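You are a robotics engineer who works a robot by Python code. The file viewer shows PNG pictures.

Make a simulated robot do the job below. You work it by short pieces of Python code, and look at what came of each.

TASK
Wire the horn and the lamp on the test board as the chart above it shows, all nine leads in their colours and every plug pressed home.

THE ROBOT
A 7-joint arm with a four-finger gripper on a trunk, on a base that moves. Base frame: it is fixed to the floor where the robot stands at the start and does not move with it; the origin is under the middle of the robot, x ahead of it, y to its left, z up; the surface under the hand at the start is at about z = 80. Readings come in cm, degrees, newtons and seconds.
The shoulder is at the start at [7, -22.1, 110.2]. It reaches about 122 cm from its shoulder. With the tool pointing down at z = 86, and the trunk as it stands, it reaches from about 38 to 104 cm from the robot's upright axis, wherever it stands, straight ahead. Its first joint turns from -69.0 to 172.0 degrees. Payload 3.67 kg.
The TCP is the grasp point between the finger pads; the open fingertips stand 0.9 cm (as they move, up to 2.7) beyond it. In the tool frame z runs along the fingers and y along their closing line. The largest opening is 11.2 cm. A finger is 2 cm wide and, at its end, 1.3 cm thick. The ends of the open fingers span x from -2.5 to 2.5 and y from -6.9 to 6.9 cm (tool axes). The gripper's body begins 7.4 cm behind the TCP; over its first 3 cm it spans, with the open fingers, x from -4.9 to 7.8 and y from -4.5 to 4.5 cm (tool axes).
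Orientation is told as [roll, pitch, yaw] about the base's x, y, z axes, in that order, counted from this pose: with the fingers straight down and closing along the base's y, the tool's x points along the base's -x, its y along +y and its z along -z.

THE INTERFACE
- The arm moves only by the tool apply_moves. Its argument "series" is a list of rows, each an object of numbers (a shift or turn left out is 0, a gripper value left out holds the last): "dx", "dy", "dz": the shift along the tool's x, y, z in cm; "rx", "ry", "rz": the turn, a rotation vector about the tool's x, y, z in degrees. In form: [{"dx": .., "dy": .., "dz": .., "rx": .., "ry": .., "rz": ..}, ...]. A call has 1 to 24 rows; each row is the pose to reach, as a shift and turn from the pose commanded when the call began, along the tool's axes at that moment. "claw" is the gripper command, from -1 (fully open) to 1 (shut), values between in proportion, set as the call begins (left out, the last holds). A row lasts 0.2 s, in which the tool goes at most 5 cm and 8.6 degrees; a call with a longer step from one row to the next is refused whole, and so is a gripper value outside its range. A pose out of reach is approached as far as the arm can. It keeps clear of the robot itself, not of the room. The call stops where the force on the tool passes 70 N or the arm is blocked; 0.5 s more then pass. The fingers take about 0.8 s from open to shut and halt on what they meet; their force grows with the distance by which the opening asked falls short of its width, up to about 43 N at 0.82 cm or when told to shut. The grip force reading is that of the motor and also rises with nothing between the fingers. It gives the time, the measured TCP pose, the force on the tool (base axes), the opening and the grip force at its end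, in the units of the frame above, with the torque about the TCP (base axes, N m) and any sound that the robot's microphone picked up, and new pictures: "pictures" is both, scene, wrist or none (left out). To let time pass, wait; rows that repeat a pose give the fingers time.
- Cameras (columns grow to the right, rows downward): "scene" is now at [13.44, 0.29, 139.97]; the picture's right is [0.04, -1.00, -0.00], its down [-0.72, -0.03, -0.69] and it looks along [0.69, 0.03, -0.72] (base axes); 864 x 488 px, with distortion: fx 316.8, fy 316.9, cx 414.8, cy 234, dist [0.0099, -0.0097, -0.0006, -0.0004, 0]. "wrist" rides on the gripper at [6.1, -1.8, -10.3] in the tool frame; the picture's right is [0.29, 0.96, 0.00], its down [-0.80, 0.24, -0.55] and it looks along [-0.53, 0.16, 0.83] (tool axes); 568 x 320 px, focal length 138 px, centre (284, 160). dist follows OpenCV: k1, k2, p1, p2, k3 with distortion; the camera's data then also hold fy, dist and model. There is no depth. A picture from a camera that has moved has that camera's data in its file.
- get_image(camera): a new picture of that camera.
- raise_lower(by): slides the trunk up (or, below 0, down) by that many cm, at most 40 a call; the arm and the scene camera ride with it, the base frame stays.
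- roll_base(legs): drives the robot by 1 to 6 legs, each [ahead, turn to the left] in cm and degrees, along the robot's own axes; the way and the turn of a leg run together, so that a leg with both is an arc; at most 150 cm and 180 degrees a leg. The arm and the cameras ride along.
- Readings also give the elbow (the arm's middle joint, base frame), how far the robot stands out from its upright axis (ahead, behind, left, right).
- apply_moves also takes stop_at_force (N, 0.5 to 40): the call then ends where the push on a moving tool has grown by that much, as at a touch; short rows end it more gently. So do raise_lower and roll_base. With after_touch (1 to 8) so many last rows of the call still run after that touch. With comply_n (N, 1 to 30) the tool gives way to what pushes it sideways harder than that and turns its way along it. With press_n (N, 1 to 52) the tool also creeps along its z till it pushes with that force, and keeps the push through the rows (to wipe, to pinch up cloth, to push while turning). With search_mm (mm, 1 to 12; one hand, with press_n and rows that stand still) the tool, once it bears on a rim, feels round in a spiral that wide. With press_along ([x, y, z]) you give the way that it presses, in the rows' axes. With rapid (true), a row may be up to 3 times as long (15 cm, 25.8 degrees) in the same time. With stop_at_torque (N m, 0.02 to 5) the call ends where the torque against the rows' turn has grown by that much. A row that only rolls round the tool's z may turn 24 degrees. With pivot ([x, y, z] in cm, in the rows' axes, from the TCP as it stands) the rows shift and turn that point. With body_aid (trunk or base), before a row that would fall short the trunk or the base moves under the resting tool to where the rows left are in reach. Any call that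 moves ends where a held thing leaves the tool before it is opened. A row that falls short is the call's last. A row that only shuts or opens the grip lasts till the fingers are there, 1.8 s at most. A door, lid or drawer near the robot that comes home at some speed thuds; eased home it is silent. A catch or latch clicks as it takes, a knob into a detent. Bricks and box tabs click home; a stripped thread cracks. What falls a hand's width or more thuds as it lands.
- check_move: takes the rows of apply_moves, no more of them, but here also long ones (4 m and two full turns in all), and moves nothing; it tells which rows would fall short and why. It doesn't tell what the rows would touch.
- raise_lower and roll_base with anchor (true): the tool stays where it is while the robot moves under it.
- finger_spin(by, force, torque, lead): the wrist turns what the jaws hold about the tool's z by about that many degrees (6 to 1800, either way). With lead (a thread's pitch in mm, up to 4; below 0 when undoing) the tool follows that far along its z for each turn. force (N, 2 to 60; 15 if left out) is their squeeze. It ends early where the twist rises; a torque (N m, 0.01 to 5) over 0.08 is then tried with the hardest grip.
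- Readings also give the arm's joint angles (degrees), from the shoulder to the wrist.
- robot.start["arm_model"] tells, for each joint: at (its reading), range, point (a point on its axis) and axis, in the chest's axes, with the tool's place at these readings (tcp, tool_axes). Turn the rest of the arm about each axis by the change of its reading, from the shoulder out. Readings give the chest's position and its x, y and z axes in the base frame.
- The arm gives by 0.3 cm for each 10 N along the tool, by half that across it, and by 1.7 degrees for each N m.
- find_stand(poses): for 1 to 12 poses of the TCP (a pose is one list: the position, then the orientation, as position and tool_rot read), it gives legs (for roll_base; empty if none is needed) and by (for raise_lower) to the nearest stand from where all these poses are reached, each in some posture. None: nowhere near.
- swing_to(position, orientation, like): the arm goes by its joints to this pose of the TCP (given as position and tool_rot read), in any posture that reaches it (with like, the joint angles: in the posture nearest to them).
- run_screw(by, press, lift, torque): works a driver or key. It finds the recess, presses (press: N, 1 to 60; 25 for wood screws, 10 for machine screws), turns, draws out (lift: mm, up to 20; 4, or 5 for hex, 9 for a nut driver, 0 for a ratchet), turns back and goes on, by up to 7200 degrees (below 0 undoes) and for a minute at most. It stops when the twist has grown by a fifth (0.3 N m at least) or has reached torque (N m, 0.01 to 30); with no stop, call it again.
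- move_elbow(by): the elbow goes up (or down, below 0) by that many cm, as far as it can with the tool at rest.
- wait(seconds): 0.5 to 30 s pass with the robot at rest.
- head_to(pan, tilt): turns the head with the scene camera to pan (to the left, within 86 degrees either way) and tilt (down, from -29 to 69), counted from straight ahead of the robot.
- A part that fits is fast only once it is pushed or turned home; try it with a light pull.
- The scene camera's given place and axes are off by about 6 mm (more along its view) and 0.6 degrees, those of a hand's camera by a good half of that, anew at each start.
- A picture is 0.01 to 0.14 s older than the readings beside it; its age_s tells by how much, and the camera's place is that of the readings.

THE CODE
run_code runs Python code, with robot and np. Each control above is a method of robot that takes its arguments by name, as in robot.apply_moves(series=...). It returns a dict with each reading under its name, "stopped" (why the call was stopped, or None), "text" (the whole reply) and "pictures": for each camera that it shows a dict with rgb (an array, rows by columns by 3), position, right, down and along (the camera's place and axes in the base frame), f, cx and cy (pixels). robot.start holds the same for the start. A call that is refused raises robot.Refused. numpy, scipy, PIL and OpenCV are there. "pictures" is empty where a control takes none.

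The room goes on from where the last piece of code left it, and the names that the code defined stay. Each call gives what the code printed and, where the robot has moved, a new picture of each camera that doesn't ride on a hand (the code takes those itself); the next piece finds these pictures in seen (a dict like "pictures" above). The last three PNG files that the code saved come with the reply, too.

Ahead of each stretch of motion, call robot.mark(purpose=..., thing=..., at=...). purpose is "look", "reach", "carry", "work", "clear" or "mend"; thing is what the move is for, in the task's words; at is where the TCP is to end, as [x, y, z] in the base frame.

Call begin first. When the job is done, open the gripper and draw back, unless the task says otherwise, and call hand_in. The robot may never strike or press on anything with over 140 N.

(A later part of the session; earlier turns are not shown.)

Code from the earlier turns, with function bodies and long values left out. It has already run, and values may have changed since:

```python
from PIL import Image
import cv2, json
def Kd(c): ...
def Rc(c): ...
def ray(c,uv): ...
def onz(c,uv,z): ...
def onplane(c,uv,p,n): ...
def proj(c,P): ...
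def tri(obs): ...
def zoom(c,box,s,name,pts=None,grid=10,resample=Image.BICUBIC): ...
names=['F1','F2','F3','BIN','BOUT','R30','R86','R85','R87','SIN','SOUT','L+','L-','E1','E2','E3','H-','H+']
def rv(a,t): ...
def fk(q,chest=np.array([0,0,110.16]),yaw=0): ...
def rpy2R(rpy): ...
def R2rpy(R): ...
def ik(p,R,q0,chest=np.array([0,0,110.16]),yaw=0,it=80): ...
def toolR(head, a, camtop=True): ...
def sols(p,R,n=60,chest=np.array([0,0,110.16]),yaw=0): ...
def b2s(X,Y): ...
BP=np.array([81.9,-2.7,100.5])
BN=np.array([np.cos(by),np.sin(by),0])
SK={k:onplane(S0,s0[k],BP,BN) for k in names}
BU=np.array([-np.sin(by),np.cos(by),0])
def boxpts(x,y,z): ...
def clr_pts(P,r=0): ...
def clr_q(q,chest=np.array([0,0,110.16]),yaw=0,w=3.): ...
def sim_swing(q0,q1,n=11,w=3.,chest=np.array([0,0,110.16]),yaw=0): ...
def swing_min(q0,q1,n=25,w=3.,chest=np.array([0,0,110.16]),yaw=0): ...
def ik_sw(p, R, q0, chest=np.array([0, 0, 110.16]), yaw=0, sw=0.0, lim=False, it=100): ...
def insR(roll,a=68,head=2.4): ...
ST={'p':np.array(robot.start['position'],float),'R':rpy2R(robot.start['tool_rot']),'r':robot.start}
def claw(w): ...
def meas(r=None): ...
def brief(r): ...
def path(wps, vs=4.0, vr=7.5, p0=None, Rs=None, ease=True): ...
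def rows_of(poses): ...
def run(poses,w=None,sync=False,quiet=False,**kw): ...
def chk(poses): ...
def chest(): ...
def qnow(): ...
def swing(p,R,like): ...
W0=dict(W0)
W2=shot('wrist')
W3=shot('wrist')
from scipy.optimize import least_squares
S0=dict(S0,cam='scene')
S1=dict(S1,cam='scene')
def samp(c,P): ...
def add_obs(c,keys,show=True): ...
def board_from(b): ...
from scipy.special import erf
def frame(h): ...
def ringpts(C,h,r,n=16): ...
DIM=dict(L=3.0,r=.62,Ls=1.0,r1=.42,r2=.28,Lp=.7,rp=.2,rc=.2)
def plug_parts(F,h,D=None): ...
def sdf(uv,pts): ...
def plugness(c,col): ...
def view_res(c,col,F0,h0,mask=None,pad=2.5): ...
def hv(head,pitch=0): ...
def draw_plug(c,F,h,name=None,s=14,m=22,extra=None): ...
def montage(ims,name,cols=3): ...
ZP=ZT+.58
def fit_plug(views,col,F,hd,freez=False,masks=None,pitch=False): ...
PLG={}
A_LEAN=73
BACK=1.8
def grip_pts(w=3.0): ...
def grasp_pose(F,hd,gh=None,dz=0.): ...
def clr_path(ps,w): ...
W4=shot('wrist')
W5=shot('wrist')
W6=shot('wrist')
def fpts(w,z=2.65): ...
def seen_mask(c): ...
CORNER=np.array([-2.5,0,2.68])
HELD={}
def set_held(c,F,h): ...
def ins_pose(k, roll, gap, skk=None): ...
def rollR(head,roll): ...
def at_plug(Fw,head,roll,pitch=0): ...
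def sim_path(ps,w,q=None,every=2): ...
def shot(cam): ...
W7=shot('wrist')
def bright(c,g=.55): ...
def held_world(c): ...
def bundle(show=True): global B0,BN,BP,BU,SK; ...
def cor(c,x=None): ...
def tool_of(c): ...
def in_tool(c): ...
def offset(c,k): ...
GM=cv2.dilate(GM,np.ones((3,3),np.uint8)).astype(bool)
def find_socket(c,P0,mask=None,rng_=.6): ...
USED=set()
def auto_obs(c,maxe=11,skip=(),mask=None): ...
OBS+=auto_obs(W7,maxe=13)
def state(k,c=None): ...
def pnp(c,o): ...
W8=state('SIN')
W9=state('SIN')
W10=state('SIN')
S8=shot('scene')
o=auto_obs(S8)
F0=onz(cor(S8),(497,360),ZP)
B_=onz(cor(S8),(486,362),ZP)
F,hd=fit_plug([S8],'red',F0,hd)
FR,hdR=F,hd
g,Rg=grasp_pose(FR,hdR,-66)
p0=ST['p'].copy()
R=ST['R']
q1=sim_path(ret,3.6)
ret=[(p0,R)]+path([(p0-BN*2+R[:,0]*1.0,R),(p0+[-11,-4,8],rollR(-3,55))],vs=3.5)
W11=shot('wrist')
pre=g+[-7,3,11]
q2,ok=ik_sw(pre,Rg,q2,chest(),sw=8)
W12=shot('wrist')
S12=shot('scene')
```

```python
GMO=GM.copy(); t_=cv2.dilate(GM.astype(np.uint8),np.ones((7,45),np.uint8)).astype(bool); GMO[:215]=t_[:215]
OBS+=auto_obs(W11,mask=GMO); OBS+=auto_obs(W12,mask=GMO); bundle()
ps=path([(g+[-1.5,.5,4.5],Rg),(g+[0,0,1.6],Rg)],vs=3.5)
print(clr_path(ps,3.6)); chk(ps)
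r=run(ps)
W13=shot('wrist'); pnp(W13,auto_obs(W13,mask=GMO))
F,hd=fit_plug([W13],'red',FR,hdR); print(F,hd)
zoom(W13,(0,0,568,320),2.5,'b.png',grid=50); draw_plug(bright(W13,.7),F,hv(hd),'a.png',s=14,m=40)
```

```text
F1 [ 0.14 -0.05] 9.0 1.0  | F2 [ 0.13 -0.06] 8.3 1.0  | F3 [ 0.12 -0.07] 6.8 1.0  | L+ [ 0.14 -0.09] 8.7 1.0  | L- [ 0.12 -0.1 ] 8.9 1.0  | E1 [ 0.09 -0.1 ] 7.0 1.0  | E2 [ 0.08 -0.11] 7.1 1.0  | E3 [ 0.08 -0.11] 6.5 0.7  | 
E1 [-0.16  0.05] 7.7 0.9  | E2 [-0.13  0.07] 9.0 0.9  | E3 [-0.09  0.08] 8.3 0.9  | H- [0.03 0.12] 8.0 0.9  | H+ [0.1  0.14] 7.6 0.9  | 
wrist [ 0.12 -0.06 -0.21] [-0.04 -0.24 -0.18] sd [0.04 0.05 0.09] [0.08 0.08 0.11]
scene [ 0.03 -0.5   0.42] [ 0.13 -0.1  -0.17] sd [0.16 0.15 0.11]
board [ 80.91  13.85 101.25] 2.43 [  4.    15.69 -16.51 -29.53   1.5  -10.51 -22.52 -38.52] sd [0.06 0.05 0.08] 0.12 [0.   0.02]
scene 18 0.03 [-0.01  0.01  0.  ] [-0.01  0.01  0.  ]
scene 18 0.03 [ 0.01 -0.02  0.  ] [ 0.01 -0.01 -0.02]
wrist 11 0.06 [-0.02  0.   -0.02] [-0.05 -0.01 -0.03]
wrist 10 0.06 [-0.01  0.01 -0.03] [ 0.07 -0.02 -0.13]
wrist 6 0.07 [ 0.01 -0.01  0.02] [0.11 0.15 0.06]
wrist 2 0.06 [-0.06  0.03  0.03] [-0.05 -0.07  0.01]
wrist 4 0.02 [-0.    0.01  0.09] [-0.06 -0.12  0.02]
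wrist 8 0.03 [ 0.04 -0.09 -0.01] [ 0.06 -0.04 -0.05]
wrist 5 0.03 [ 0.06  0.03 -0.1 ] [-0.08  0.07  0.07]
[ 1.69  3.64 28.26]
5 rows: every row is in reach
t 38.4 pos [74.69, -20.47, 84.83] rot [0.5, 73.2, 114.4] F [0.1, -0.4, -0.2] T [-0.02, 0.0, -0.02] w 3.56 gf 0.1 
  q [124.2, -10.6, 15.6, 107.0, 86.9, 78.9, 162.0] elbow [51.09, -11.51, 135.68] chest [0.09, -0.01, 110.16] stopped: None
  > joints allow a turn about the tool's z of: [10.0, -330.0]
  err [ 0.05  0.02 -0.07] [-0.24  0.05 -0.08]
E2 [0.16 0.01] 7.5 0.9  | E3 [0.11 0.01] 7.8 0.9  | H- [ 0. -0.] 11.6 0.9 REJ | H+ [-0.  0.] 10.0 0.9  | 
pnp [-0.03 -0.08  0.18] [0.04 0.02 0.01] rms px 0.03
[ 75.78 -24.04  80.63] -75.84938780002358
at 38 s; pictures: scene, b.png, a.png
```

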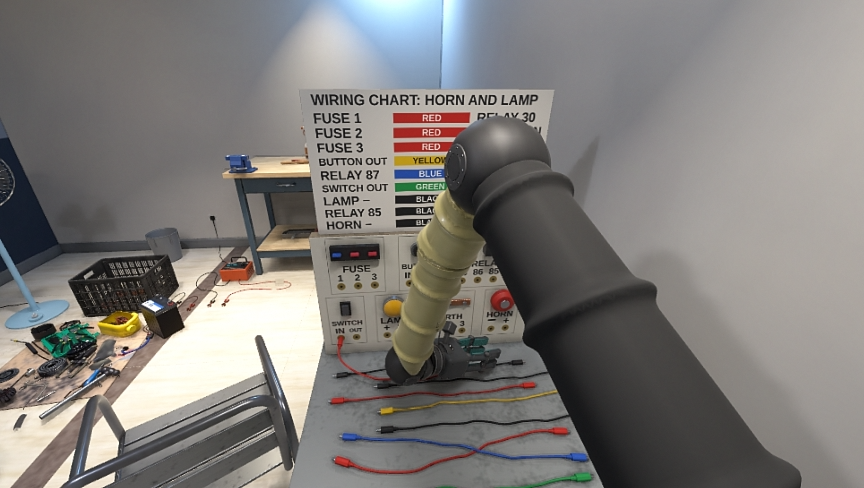

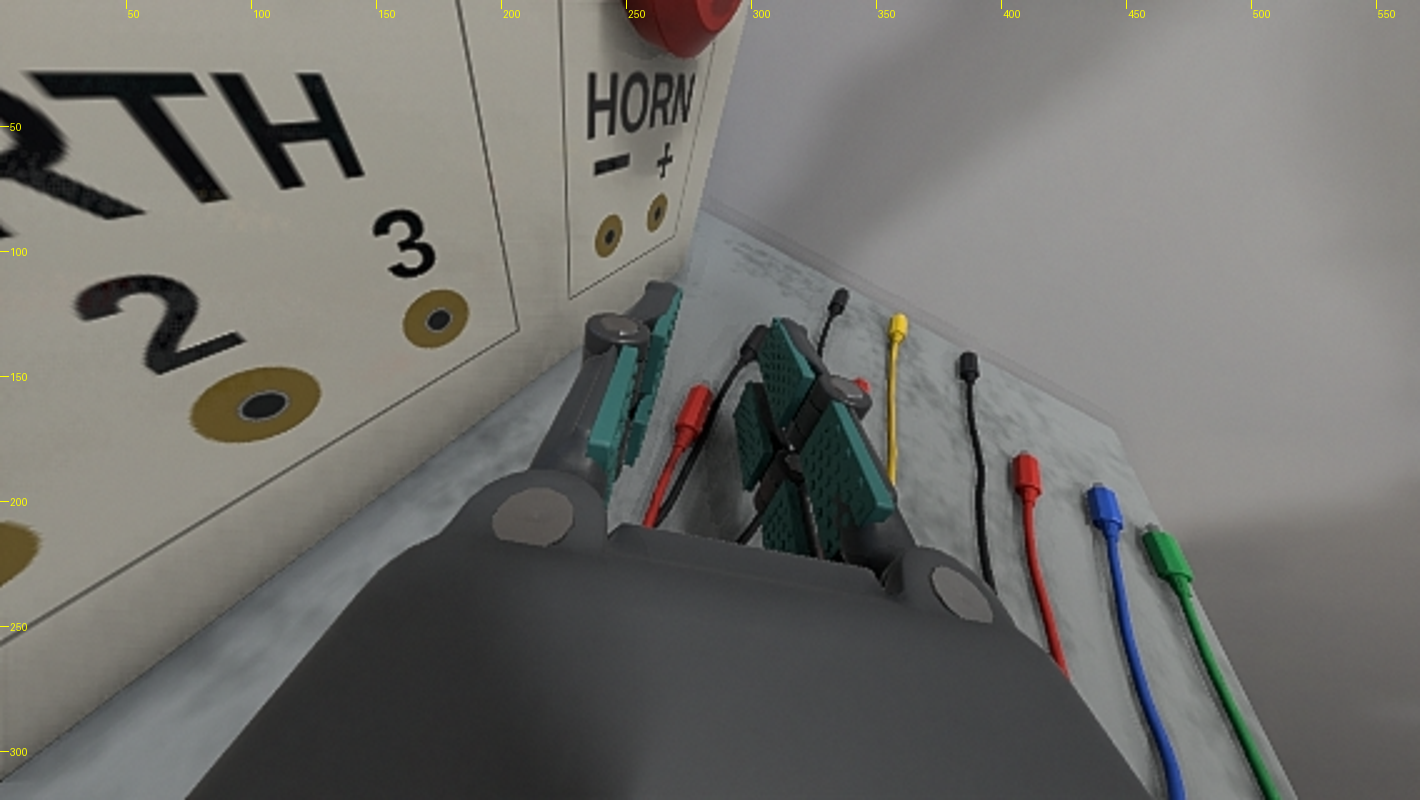

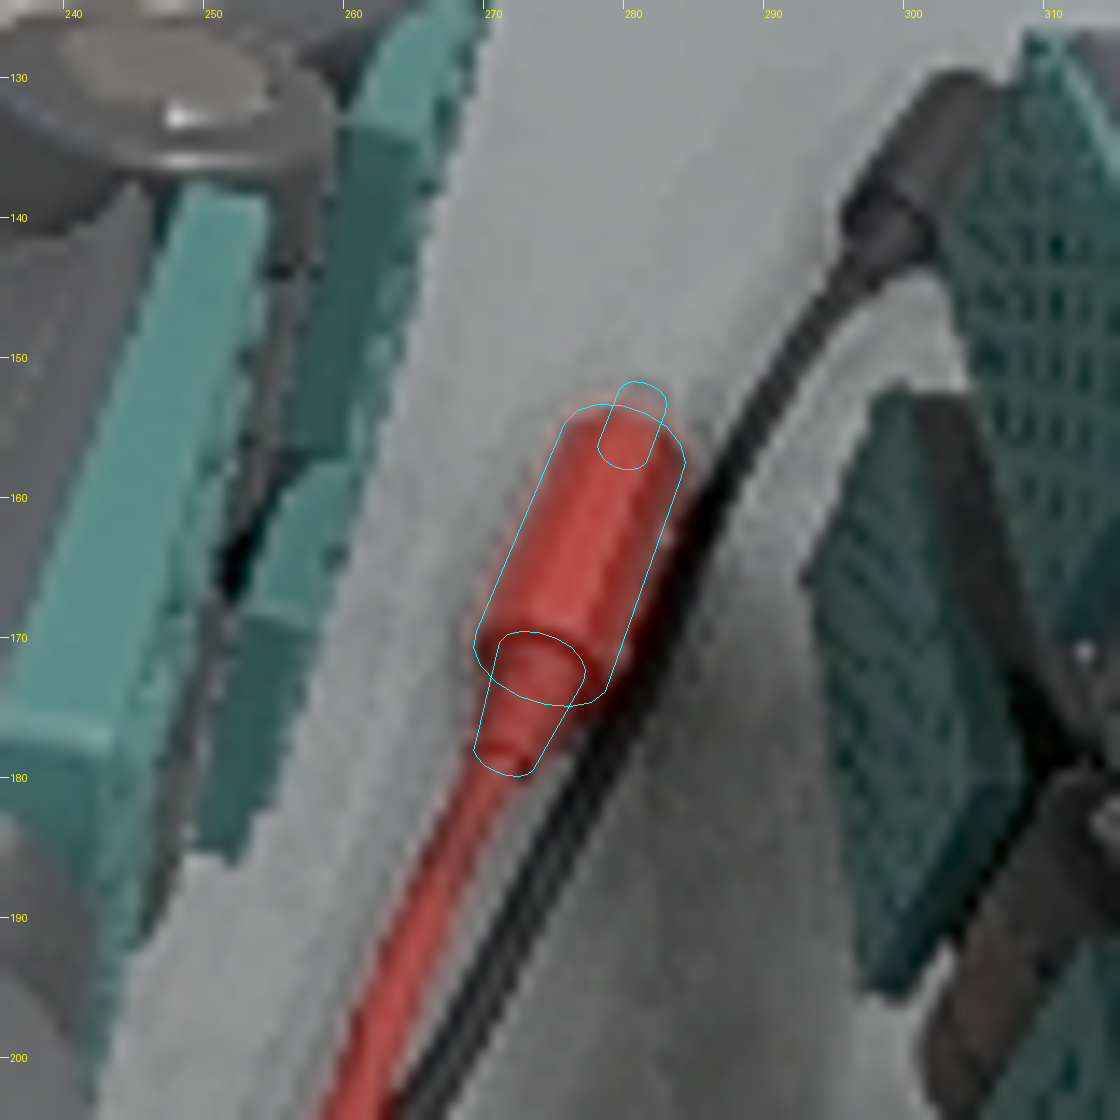

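```python
zs=[]
for key,col,views in [('greenL','green',[S0,W3]),('redCL','red',[S0,W3,W2]),('blueL','blue',[S0,W3,W2,W4]),('yelL','yel',[S0,W4,S1]),('redAL','red',[S0,W4,W2]),('greenR','green',[S0,W13,W12]),('blueR','blue',[S0,W13,W12]),('redCR','red',[S0,W13]),('yelR','yel',[S0,W13])]:
    f,h=fit_plug(views,col,*PLG[key],freez=True); zs.append(f[2]); print(key,f,round(h,1))
print(np.mean(zs))
ct=cor(in_tool(W4))
for uv in [(292.7,166),(286.8,164),(283,163)]: print('lower corner',onplane(ct,uv,np.array([-2.5,0,0]),np.array([1.,0,0])))
for c in (W5,W6): 
    p_,R_=tool_of(c); print(p_+R_@CORNER)
for c in (W8,W9,W10): pnp(c,auto_obs(c,13)); offset(c,'SIN')
```

```text
greenL [46.92 13.19 80.8 ] 91.6
redCL [53.5  12.25 80.82] 71.8
blueL [57.89 11.63 80.79] 83.2
yelL [62.94  4.32 80.78] 94.8
redAL [76.17  6.73 80.75] 91.7
greenR [ 48.24 -33.82  80.81] -90.1
blueR [ 51.52 -34.86  80.81] -96.3
redCR [ 56.75 -33.71  80.78] -95.3
yelR [ 66.81 -42.51  80.74] -86.2
80.7859081135558
lower corner [-2.5   1.9   2.65]
lower corner [-2.5   1.18  2.76]
lower corner [-2.5   0.72  2.77]
[76.46  5.19 80.31]
[76.67  4.94 80.12]
L+ [-0. -0.] 11.1 1.0  | L- [-0.06  0.  ] 7.3 1.0  | 
pnp [ 0.13 -0.11  0.11] [ 0.04 -0.11 -0.03] rms px 0.13
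SIN tip: gap -0.12  left 0.02  up -0.15  axis: left 0.2 up 0.2 deg
L+ [-0. -0.] 9.6 1.0  | L- [-0.06  0.  ] 6.6 1.0  | 
pnp [ 0.12 -0.08  0.16] [ 0.01 -0.14 -0.03] rms px 0.13
SIN tip: gap -0.72  left 0.03  up -0.18  axis: left 0.4 up -0.3 deg
L+ [-0.05 -0.  ] 7.9 1.0  | L- [-0.06  0.  ] 7.3 1.0  | 
pnp [-0.04 -0.05  0.03] [ 0.04 -0.08 -0.04] rms px 0.01
SIN tip: gap -0.60  left 0.12  up -0.08  axis: left 0.1 up 0.2 deg
at 38 s; pictures: none, as the robot has not moved
```

```python
def find_socket(c,P0,mask=None,rng_=.6):
    Z=np.array([0,0,1.]); C=P0.copy(); rad=.965
    uvb=proj(c,[C,C+BU,C+Z]); J=np.array([uvb[1]-uvb[0],uvb[2]-uvb[0]]).T; Ji=np.linalg.inv(J)
    u0=uvb[0]; ext=np.abs(J).sum(1)*1.9+2
    xs=np.arange(int(u0[0]-ext[0]),int(u0[0]+ext[0])+1); ys=np.arange(int(u0[1]-ext[1]),int(u0[1]+ext[1])+1)
    H,Wd=c['rgb'].shape[:2]; xs=xs[(xs>=0)&(xs<Wd)]; ys=ys[(ys>=0)&(ys<H)]
    X,Y=np.meshgrid(xs,ys); X=X.ravel();Y=Y.ravel(); K,d=Kd(c)
    if mask is not None: k_=~mask[Y,X]; X=X[k_];Y=Y[k_]
    if len(X)<20: return None
    n=cv2.undistortPoints(np.c_[X,Y].astype(float).reshape(-1,1,2),K,d).reshape(-1,2)
    V=np.c_[n,np.ones(len(n))]@Rc(c).T; o=np.array(c['position']); Q=o+V*(((C-o)@BN)/(V@BN))[:,None]
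    ab=np.c_[(Q-C)@BU,Q[:,2]-C[2]]; col=c['rgb'][Y,X].astype(float)
    frac=(np.linalg.norm(ab,axis=1)<1.2).sum()/(np.pi*1.44*abs(np.linalg.det(J)))
    if frac<.5: return None
    br=(col[:,0]+col[:,1])/2-col[:,2]; lum=col.mean(1); best=None
    for da in np.arange(-rng_,rng_+.01,.1):
        for db in np.arange(-rng_,rng_+.01,.1):
            r_=np.hypot(ab[:,0]-da,ab[:,1]-db); i=(r_>.45)&(r_<rad); o_=(r_>rad+.1)&(r_<rad+.4)
            if i.sum()<2 or o_.sum()<2: continue
            s=br[i].mean()-br[o_].mean()+.3*(lum[o_].mean()-lum[i].mean())
            if best is None or s>best[0]: best=(s,da,db)
    if best is None: return None
    x=np.array(best[1:])+2
    for it in range(2):
        m=np.hypot(ab[:,0]-x[0]+2,ab[:,1]-x[1]+2)<1.22
        if m.sum()<12: return None
        def res(x,full=False):
            e=ab[m]-(x-2); r_=np.linalg.norm(e,axis=1)+1e-6; s=np.linalg.norm((e/r_[:,None])@Ji,axis=1)*.6+1e-3
            M=np.c_[np.ones(m.sum()),np.array([.5*(1-erf((r_-a)/s/1.414)) for a in (rad,.45,.29)]).T]; k=np.linalg.lstsq(M,col[m],rcond=None)[0]
            return k if full else (M@k-col[m]).ravel()
        f=least_squares(res,x,loss='soft_l1',f_scale=6,x_scale=.1); x=f.x
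    k=res(x,True); brass=k[0]+k[1]; x=x-2
    ok=(brass[0]+brass[1])/2-brass[2]>20 and k[1].mean()<-15 and np.linalg.norm(x)<.55
    return (proj(c,C+BU*x[0]+Z*x[1])[0],x,np.sqrt(np.mean(f.fun**2)),frac) if ok else None
W13.pop('e',None); OBS+=auto_obs(W13,mask=GMO)
for c in (W9,W10): c.pop('e',None); OBS+=auto_obs(c)
bundle()
CORNER=np.array([-2.5,0,2.76]); ZT=80.2; ZP=80.79
def grasp_pose(F,hd,gh=None,dz=0.):
    gh=hd if gh is None else gh; R=toolR(gh,A_LEAN)
    c=F-2.1*hv(hd)+(2.1-BACK)*hv(gh); c[2]=ZT+dz
    return c-R@CORNER,R
F[2]=ZP; F,hd=fit_plug([W13],'red',F,hd); print(F,hd)
for c in (W9,W10): offset(c,'SIN')
print('tool-cmd',tool_of(W13)[0]-ST['p'], 'read-cmd',meas()[0]-ST['p'])
g,Rg=grasp_pose(F,hd,-69,dz=.5)
r=run(path([(g+[0,0,.5],Rg),(g,Rg)],vs=.5,ease=False)+[(g,Rg)],w=2.2,stop_at_force=4)
W14=shot('wrist'); draw_plug(bright(W14,.7),F,hv(hd),'a.png',s=14,m=40)
```

```text
E2 [0.16 0.01] 7.5 0.9  | E3 [0.11 0.01] 7.8 0.9  | H- [0.04 0.01] 9.5 0.9  | H+ [0.01 0.02] 10.0 0.9  | 
L+ [-0.09 -0.06] 6.5 1.0  | L- [-0.14 -0.06] 6.5 1.0  | 
L+ [-0.1 -0.1] 7.7 1.0  | L- [-0.13 -0.09] 7.0 1.0  | 
wrist [ 0.1  -0.07 -0.13] [-0.04 -0.24 -0.19] sd [0.04 0.04 0.07] [0.07 0.08 0.1 ]
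scene [-0.   -0.44  0.49] [ 0.15 -0.1  -0.17] sd [0.15 0.15 0.1 ]
board [ 80.9   13.87 101.22] 2.42 [  4.    15.67 -16.5  -29.51   1.49 -10.51 -22.5  -38.49] sd [0.05 0.04 0.07] 0.11 [0.   0.02]
scene 18 0.03 [-0.01  0.01  0.01] [0.   0.01 0.  ]
scene 18 0.03 [ 0.01 -0.01 -0.01] [ 0.01 -0.01 -0.01]
wrist 11 0.06 [ 0.   -0.   -0.03] [-0.05  0.02 -0.02]
wrist 10 0.06 [-0.    0.02 -0.04] [ 0.06 -0.02 -0.14]
wrist 6 0.07 [ 0.01 -0.   -0.  ] [0.11 0.17 0.06]
wrist 2 0.05 [-0.06  0.02  0.03] [-0.03 -0.06  0.02]
wrist 4 0.02 [0.   0.03 0.05] [-0.07 -0.09  0.04]
wrist 8 0.03 [ 0.04 -0.06 -0.04] [ 0.06 -0.01 -0.03]
wrist 5 0.03 [ 0.06  0.06 -0.18] [-0.11  0.05  0.05]
wrist 4 0.02 [-0.03 -0.03  0.09] [-0.    0.01  0.01]
wrist 2 0.03 [ 0.01 -0.02  0.05] [-0.   -0.07 -0.02]
wrist 2 0.01 [-0.03 -0.02  0.01] [ 0.03 -0.03 -0.02]
[ 75.74 -23.85  80.79] -75.77321538852833
SIN tip: gap -0.60  left 0.08  up -0.09  axis: left 0.4 up -0.3 deg
SIN tip: gap -0.57  left 0.08  up -0.06  axis: left 0.1 up 0.1 deg
tool-cmd [ 0.02  0.05 -0.04] read-cmd [ 0.05  0.02 -0.07]
t 39.6 pos [74.82, -20.27, 83.74] rot [0.5, 73.2, 111.8] F [0.5, -0.7, 0.6] T [-0.04, 0.03, -0.03] w 2.18 gf 0.0 
  q [122.7, -10.7, 15.8, 104.9, 89.4, 80.1, 161.7] elbow [51.79, -11.71, 134.25] chest [0.11, -0.02, 110.15] stopped: None
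  > joints allow a turn about the tool's z of: [10.0, -330.0]
  err [ 0.17  0.05 -0.16] [-0.24  0.06  0.32]
at 40 s; pictures: scene, a.png
```

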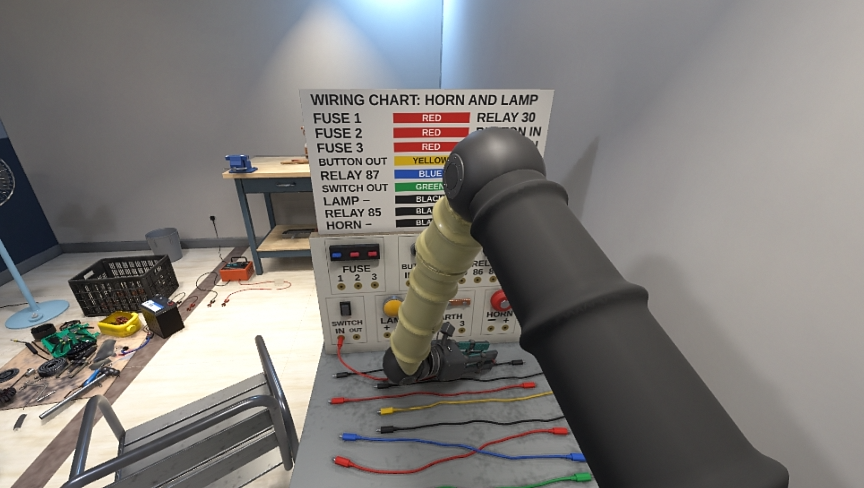

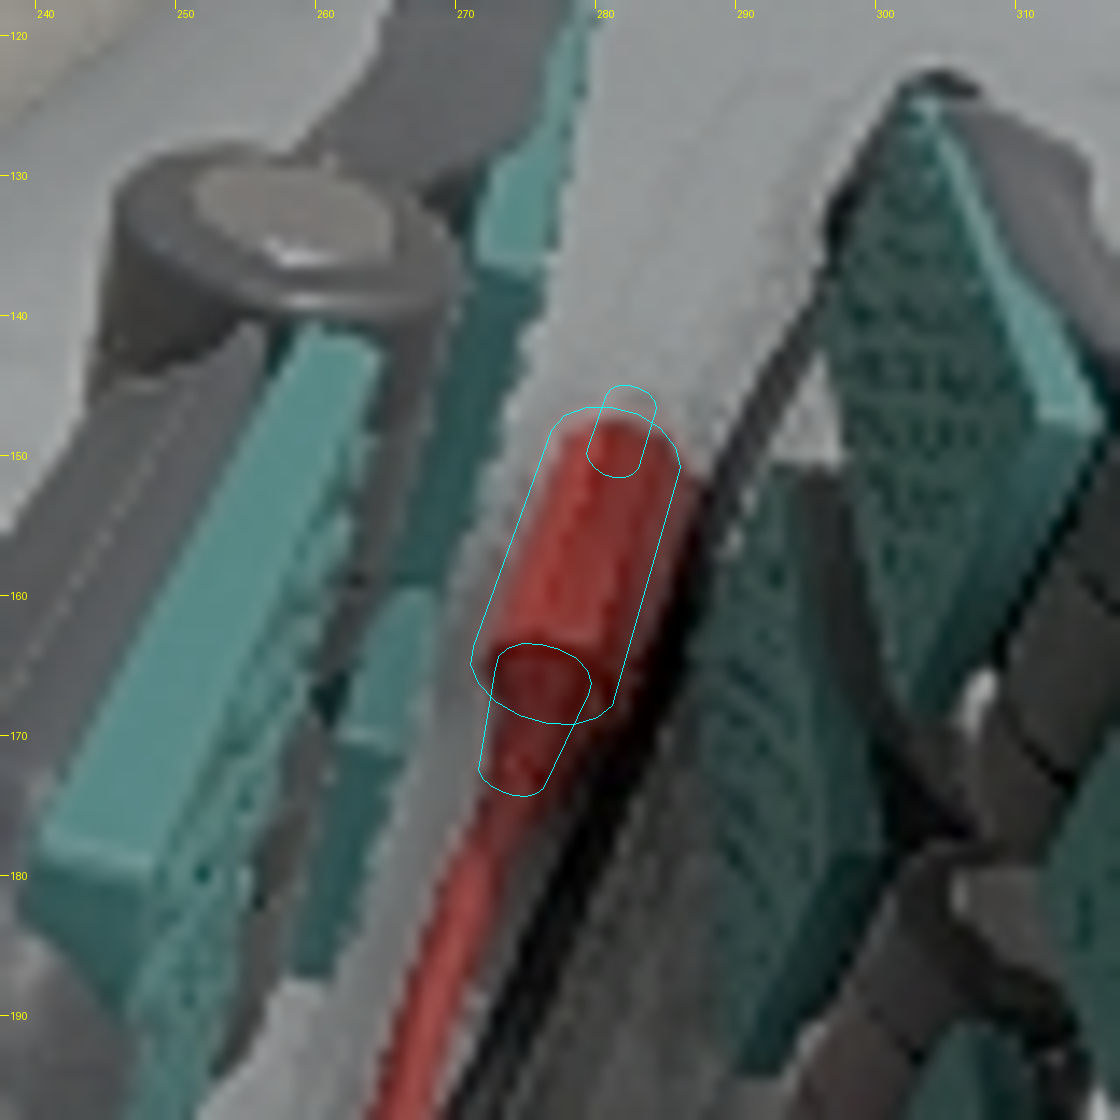

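```python
sd=-Rg[:,1]
g2=g+sd*1.85
ps=[(g,Rg)]+[(g+sd*d,Rg) for d in (.3,.8,1.35,1.75,1.85)]+[(g2+[0,0,z],Rg) for z in (-.2,-.35,-.45,-.53,-.53)]
print(clr_path(ps,1.5))
r=run(ps,w=1.5,stop_at_force=5)
W15=shot('wrist'); pnp(W15,auto_obs(W15)); p_,R_=tool_of(W15); print('corner',p_+R_@CORNER)
Fn=p_+R_@CORNER+hv(-69)*BACK; Fn[2]=ZP
draw_plug(bright(W15,.6),Fn,hv(-69),'a.png',s=14,m=40)
```

```text
[ 0.    2.95 28.9 ]
t 42.2 pos [76.37, -19.77, 83.4] rot [0.6, 73.2, 111.8] F [-0.3, -0.5, -0.1] T [-0.02, -0.02, -0.01] w 1.48 gf 0.1 
  q [121.4, -10.9, 15.7, 102.0, 89.5, 80.3, 160.0] elbow [52.28, -11.51, 133.75] chest [0.1, -0.02, 110.15] stopped: None
  > joints allow a turn about the tool's z of: [10.0, -330.0]
  err [-0.01 -0.12  0.03] [-0.25  0.09  0.23]
E2 [-0.04 -0.07] 7.4 0.8  | E3 [-0.09 -0.08] 7.4 0.9  | H- [-0.15 -0.08] 9.6 0.9  | H+ [-0.16 -0.08] 9.5 0.9  | 
pnp [-0.08 -0.   -0.02] [0.07 0.04 0.05] rms px 0.05
corner [ 77.12 -21.49  80.15]
at 42 s; pictures: scene, a.png
```

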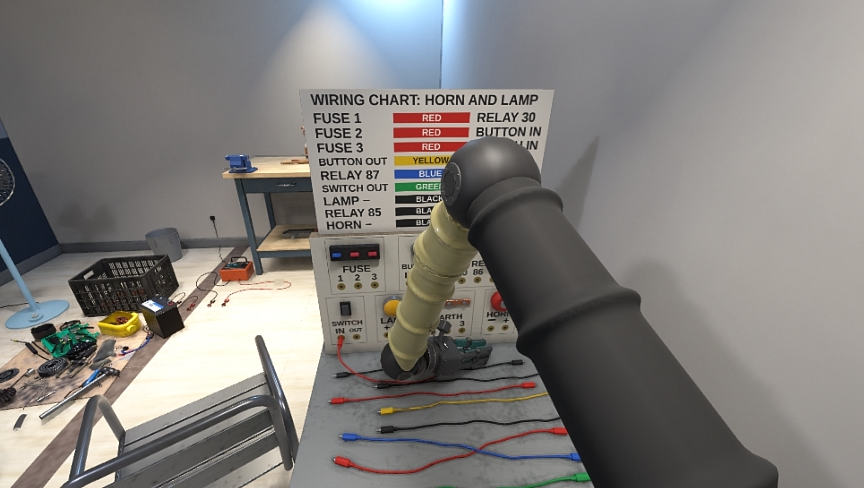

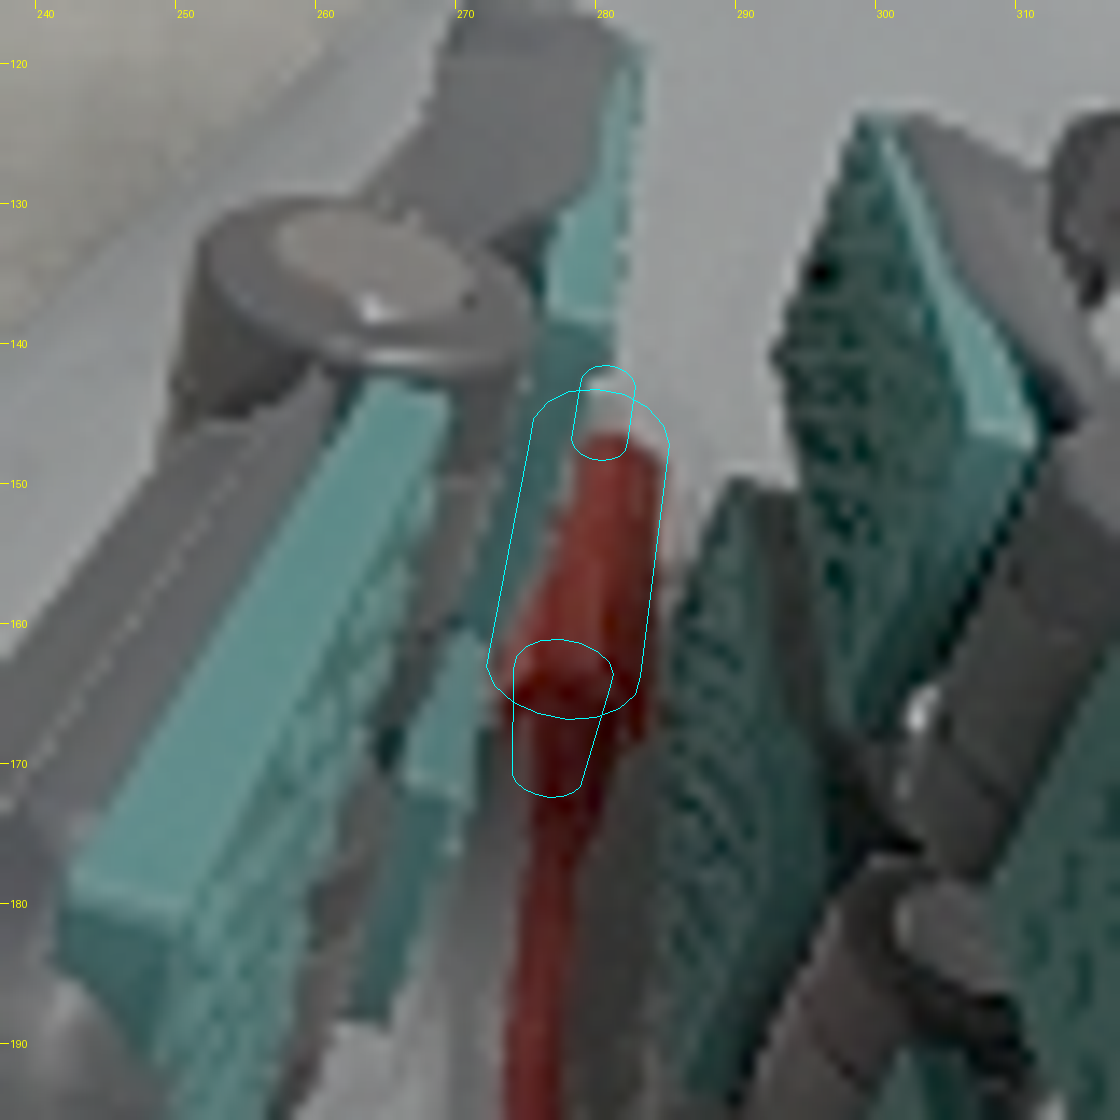

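```python
hg=hv(-69); p0=ST['p'].copy(); t=p0-hg*.38-sd*.1
ps=[(p0-sd*.1,Rg),(t,Rg),(t+[0,0,-.07],Rg),(t+[0,0,-.13],Rg),(t+[0,0,-.13],Rg)]
r=run(ps,stop_at_force=4)
W16=shot('wrist'); pnp(W16,auto_obs(W16)); p_,R_=tool_of(W16); print('corner',p_+R_@CORNER)
Fn=p_+R_@CORNER+hv(-69)*BACK; Fn[2]=ZP-.08
draw_plug(bright(W16,.6),Fn,hv(-69),'a.png',s=14,m=40)
```

```text
t 43.5 pos [76.07, -19.37, 83.14] rot [0.7, 73.1, 111.7] F [0.3, 0.2, 0.7] T [-0.01, 0.01, -0.01] w 1.48 gf 0.1 
  q [121.2, -11.1, 15.9, 102.0, 89.8, 80.5, 160.3] elbow [52.14, -10.88, 133.64] chest [0.11, -0.02, 110.15] stopped: None
  > joints allow a turn about the tool's z of: [10.0, -330.0]
  err [-0.08 -0.04 -0.1 ] [-0.17  0.15  0.03]
E2 [-0.01 -0.1 ] 7.8 0.8  | E3 [-0.09 -0.11] 8.1 0.9  | H- [-0.24 -0.11] 10.2 0.9  | H+ [-0.3  -0.11] 9.9 0.9  | 
pnp [-0.11 -0.05  0.04] [ 0.05 -0.01  0.02] rms px 0.04
corner [ 76.88 -21.09  79.99]
at 44 s; pictures: scene, a.png
```

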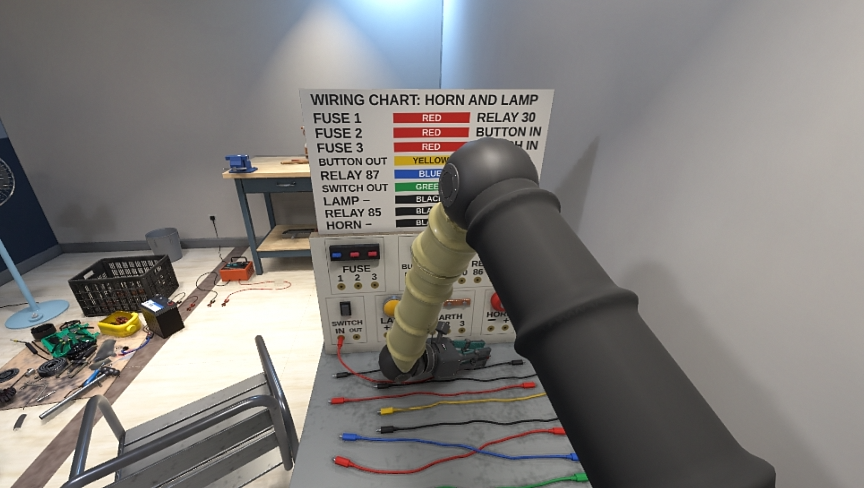

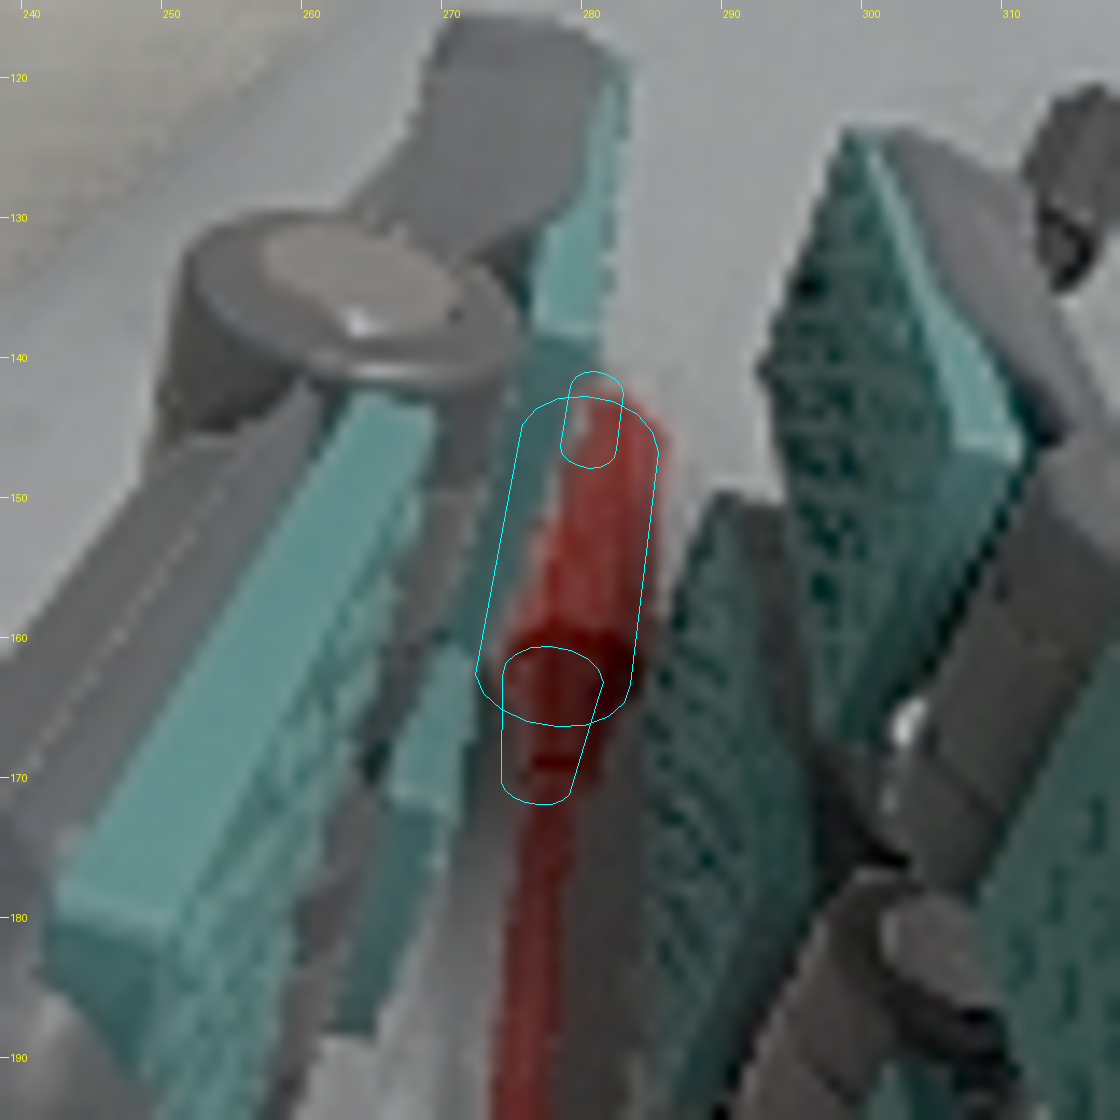

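```python
r=run([(ST['p'],ST['R'])],w=0)
W17=shot('wrist'); pnp(W17,auto_obs(W17)); p_,R_=tool_of(W17); print('corner',p_+R_@CORNER)
# first plug, for comparison: what pose in the hand did the seated state imply?
for c in (W9,W10):
    a,b=tool_of(c); print('seated F in tool',b.T@(SK['SIN']-a))
pnp(W6,auto_obs(W6,skip=())); a,b=tool_of(W6); print('W6 corner',a+b@CORNER)
def draw_held(c,Ft,ht,name=None,s=14,m=24,g=.6):
    return draw_plug(bright(in_tool(c),g),Ft,ht,name,s=s,m=m)
def held_geom(ahead,up,left=0,yaw=0,pitch=0):
    M=toolR(0,A_LEAN).T; return CORNER+M@np.array([ahead,left,up]),M@hv(yaw,pitch)
ims=[draw_held(W10,*held_geom(1.75,.62,.03,0)),draw_held(W6,*held_geom(1.75,.62,.1,2)),draw_held(W17,*held_geom(1.9,.75)),draw_held(W17,*held_geom(1.9,.6))]
montage(ims,'a.png',2)
```

```text
t 44.1 pos [76.24, -19.2, 83.21] rot [0.7, 73.1, 111.7] F [-0.6, 0.3, 0.3] T [0.03, -0.04, 0.01] w 1.27 gf 42.5 
  q [121.3, -11.1, 15.9, 102.1, 89.8, 80.5, 160.2] elbow [52.62, -11.31, 133.54] chest [0.11, -0.02, 110.15] stopped: None
  > mean force: [-0.19, 0.32, -0.1]
  > joints allow a turn about the tool's z of: [10.0, -330.0]
  err [ 0.09  0.13 -0.03] [-0.17  0.15  0.03]
E2 [-0.06 -0.01] 7.6 0.8  | E3 [-0.08 -0.01] 8.0 0.9  | H- [-0.11 -0.01] 10.1 0.9  | H+ [-0.11 -0.01] 9.2 0.9  | 
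pnp [-0.04  0.04 -0.03] [ 0.02 -0.   -0.01] rms px 0.02
corner [ 76.89 -21.1   80.06]
seated F in tool [-1.35 -0.11  4.39]
seated F in tool [-1.35 -0.1   4.42]
SOUT [-0.06 -0.09] 11.0 1.0 REJ | L+ [-0.08 -0.07] 10.1 1.0  | L- [-0.08 -0.05] 8.7 1.0  | 
pnp [-0.01 -0.08 -0.01] [0.12 0.02 0.02] rms px 0.04
W6 corner [76.69  5.09 80.17]
at 44 s; pictures: scene, a.png
```

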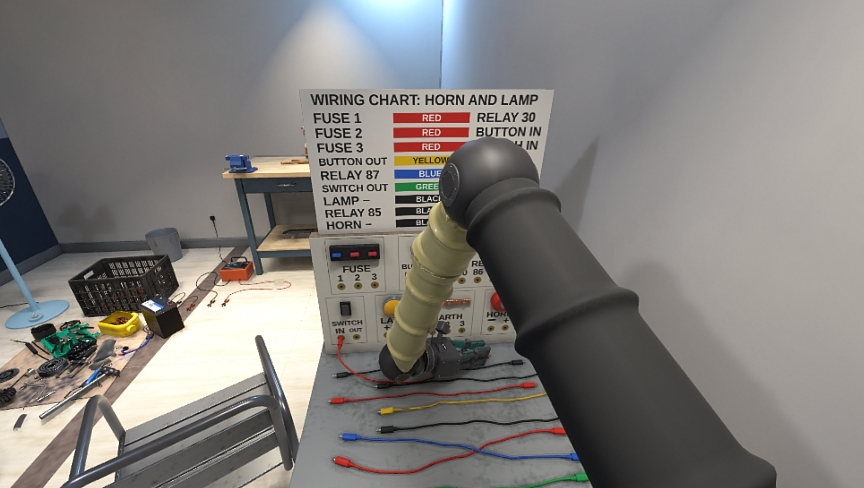

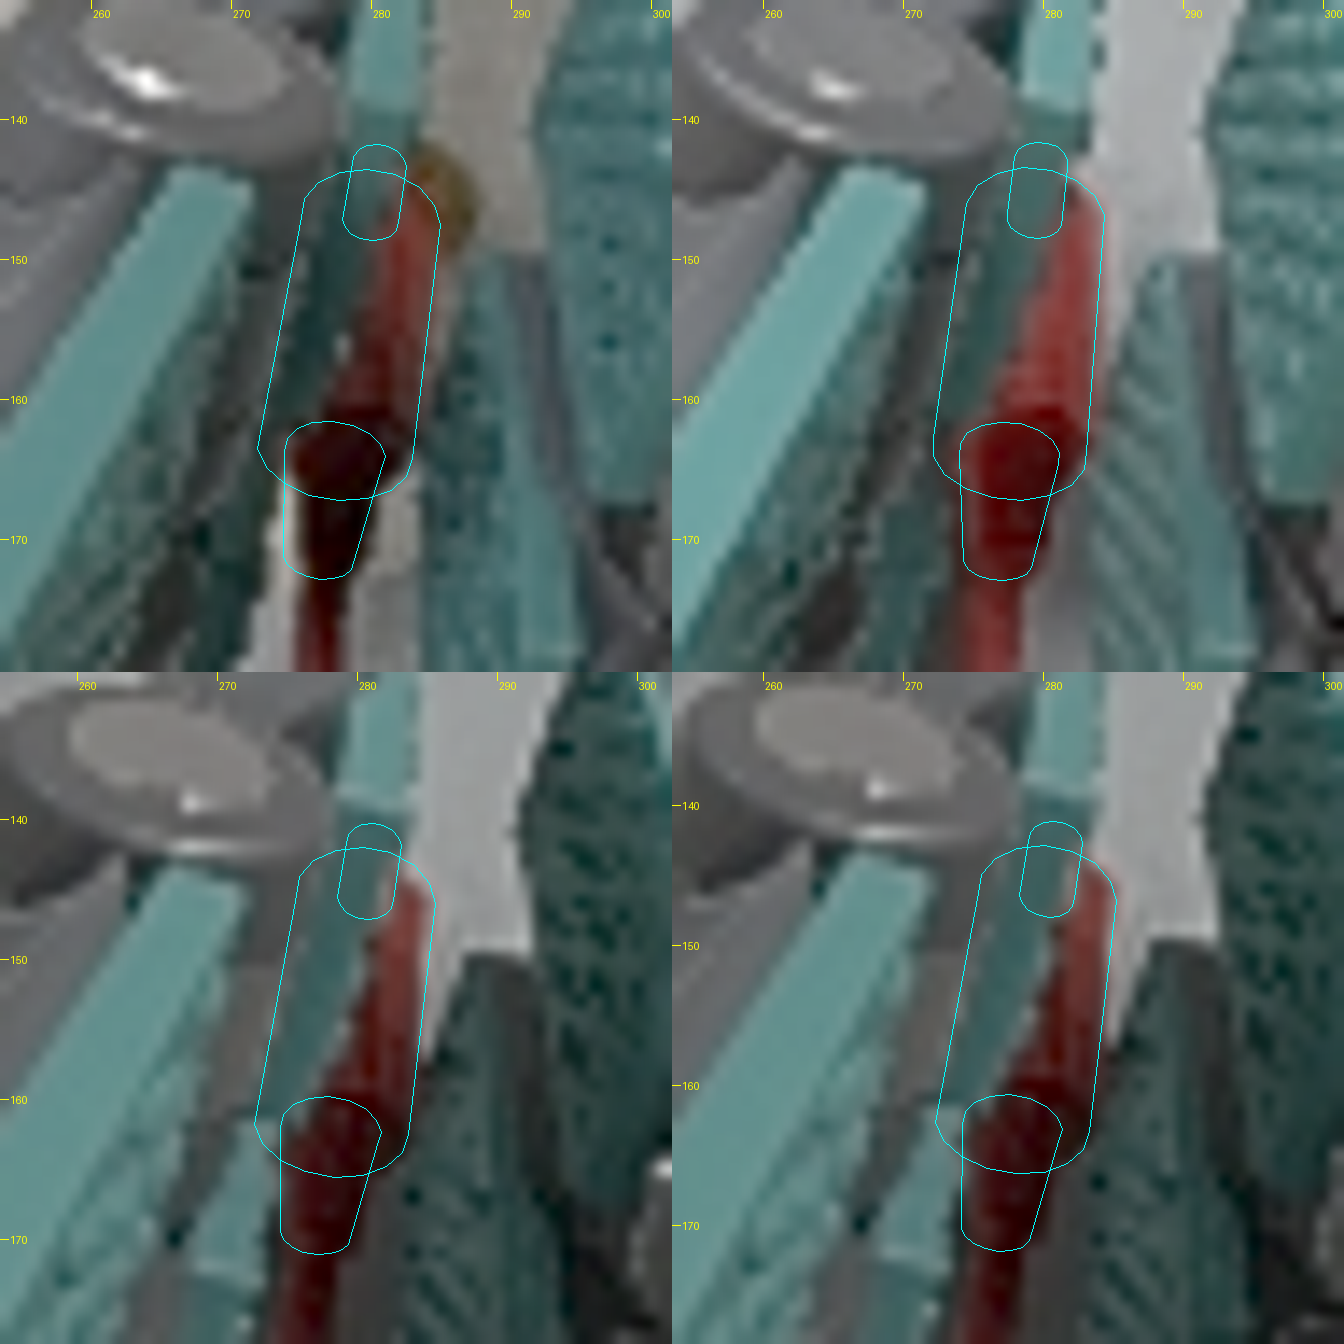

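```python
HELD['F'],HELD['h']=held_geom(1.95,.73,.04)
def bc(P,k='F1'): d=np.array(P)-SK[k]; return np.array([-d@BN,d@BU,d[2]]).round(2)   # out, left, up
def a2s(X,Y): return (340+X/6-.5,70+Y/6-.5)
def c2w(X,Y): return (200+X/10-.5,90+Y/10-.5)
s,w=cor(S0),cor(W0)
print('fuse front-bottom-left',bc(tri([(s,a2s(106,248)),(w,c2w(1073,858))])[0]),'right',bc(tri([(s,a2s(415,248)),(w,c2w(682,782))])[0]))
print('fuse3',bc(tri([(s,a2s(370,210)),(w,c2w(735,812))])[0]))
print('button',bc(tri([(s,a2s(670,205)),(w,c2w(330,742))])[0],'BIN'))
def b2w(X,Y): return (X/2.5-.5,Y/2.5-.5)
print('horn boss',bc(tri([(s,a2s(1180,594)),(cor(W12),b2w(600,168))])[0],'H-'))
for uv in [(568,82),(570,216),(524,150)]: print('horn rim',bc(onplane(cor(W12),b2w(*uv),BP-BN*.7,BN),'H-'))
for uv in [(392,350),]: pass
print('lamp',[bc(onplane(cor(W3),b2w(*uv),BP-BN*.8,BN),'L+') for uv in [(975,294),(965,408),(1040,350)]])
print('relay',[bc(onplane(s,a2s(*uv),BP-BN*d,BN),'R86') for uv,d in [((1115,146),0),((1198,146),0),((1110,257),3),((1195,257),3),((1125,178),3)]])
print('switch',[bc(onplane(cor(W7),b2w(*uv),BP-BN*.4,BN),'SIN') for uv in [(648,172),(712,150)]])
```

```text
fuse front-bottom-left [1.31 1.61 7.85] right [ 0.99 -9.5   7.66]
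fuse3 [ 1.64 -7.99  9.32]
button [ 1.26 -1.98  9.32]
horn boss [ 2.31 -1.97  9.49]
horn rim [ 0.7  -1.48 12.65]
horn rim [ 0.7  -1.34  6.28]
horn rim [ 0.7   1.61 10.18]
lamp [array([ 0.8 ,  0.18, 11.43]), array([ 0.8 , -4.26,  7.46]), array([ 0.8 , -3.98, 11.69])]
relay [array([-0.  , -0.55, 10.84]), array([ 0.  , -3.46, 10.84]), array([ 3.  , -0.31,  8.26]), array([ 3.  , -3.27,  8.25]), array([ 3.  , -0.12, 11.01])]
switch [array([ 0.4 , -0.78,  7.54]), array([ 0.4 , -3.24,  7.38])]
at 44 s; pictures: none, as the robot has not moved
```

```python
up=np.array([0,0,9.4])
COMP=[(SK['L+']-2*BU+up-.2*BN,2.8),(SK['H-']-2*BU+up-.2*BN,3.1),(SK['R86']-2*BU+up-1.3*BN,2.4),(SK['BIN']-2*BU+up-.2*BN,2.0),(SK['SIN']-2*BU+up,1.8)]+[(SK[k]+up-.2*BN,2.) for k in ('F1','F2','F3')]
def carry_path(k,roll,gap=3.0,mids=(),lift=(0,0,2.2),vs=3.5):
    pin_,Rin=ins_pose(k,roll,gap)
    wps=[(ST['p']+np.array(lift,float),ST['R'])]+[at_plug(*m) for m in mids]+[(pin_-BN*1.5,Rin),(pin_,Rin)]
    return path(wps,vs=vs,vr=7.5),Rin
ps,Rin=carry_path('F3',-5,mids=[([73,-9,93],-35,-3)],lift=(-.7,.5,2.4))
sim_path(ps,1.3,every=3); chk(ps+[ins_pose('F3',-5,-.6)])
```

```text
0 [ 75.7 -19.   85. ] [123. -11.  17. 103.  90.  81. 160.] True grip [ 1.6  3.7 30.2] arm [ 5.3  4.8 23.4] elb [ 52. -11. 135.]
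3 [ 71.7 -13.   91.5] [134. -14.  22. 117.  80.  76. 161.] True grip [ 8.1  6.8 36.3] arm [11.7 14.4 23.4] elb [ 45.  -8. 143.]
6 [69.9 -4.9 96.8] [143. -15.  28. 124.  67.  71. 158.] True grip [13.3  7.4 44.9] arm [17.  22.2 23.4] elb [ 40.  -7. 148.]
9 [ 71.2   3.3 102.3] [149. -13.  32. 125.  52.  64. 153.] True grip [18.8  6.5 53.2] arm [22.5 22.7 23.4] elb [ 36.  -8. 152.]
12 [ 74.4   5.8 103.7] [148.  -9.  31. 124.  38.  57. 152.] True grip [20.2  3.6 53.8] arm [22.5 19.9 23.4] elb [ 37. -12. 152.]
14 rows: every row is in reach
at 44 s; pictures: scene
```

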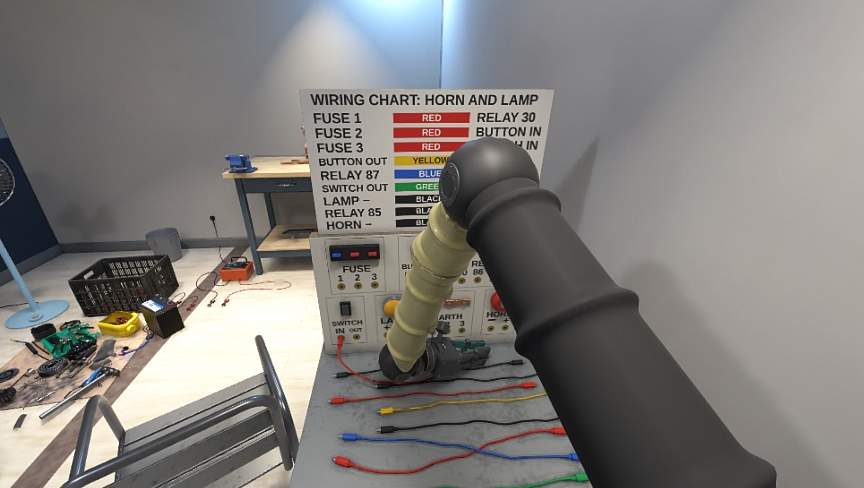

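```python
robot.mark(purpose='carry',thing='red lead, plug for FUSE 3',at=ps[-1][0].tolist())
r=run(ps)
def look_ins(k,store=True):
    c=shot('wrist'); o=auto_obs(c,maxe=12); pnp(c,o); T=offset(c,k)
    if store and len(o)>=2: OBS.extend(o)
    a=zoom(c,(0,0,568,320),1.75,None,grid=0,pts=proj(cor(c),[SK[n] for n in names if (SK[n]-c['position'])@c['along']>2]))
    b=draw_plug(bright(c),*held_world(c),None,s=10,m=28,extra=proj(cor(c),[SK[k]]))
    M=Image.new('RGB',(a.width+b.width,max(a.height,b.height))); M.paste(a,(0,0)); M.paste(b,(a.width,0)); M.save('a.png')
    return c,T
Wc,T=look_ins('F3')
```

```text
t 47.2 pos [74.32, 5.81, 103.72] rot [16.9, 72.5, -161.2] F [-0.9, -1.0, -0.7] T [-0.02, 0.01, 0.01] w 1.27 gf 42.8 
  q [142.7, -1.1, 36.4, 123.7, 37.4, 64.1, 142.6] elbow [40.95, -19.13, 149.95] chest [0.09, -0.04, 110.21] stopped: None
  > joints allow a turn about the tool's z of: [150.0, -40.0]
  err [-0.06  0.04  0.04] [-0.01 -0.21  0.24]
F1 [0.01 0.02] 8.2 0.9  | F2 [0.   0.02] 7.9 0.9  | BIN [-0.05  0.04] 9.8 0.8  | BOUT [-0.07  0.02] 10.7 1.0  | R30 [-0.12  0.04] 8.3 1.0  | R86 [-0.15  0.05] 9.2 1.0  | R85 [-0.2   0.04] 9.1 0.9  | R87 [-0.25  0.04] 8.0 1.0  | H- [-0.23 -0.1 ] 10.3 0.9  | H+ [-0.25 -0.04] 8.7 0.9  | 
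pnp [0.02 0.01 0.08] [ 0.03 -0.11 -0.01] rms px 0.05
F3 tip: gap 2.40  left 0.08  up -0.02  axis: left 0.2 up 0.1 deg
at 48 s; pictures: scene, a.png
```

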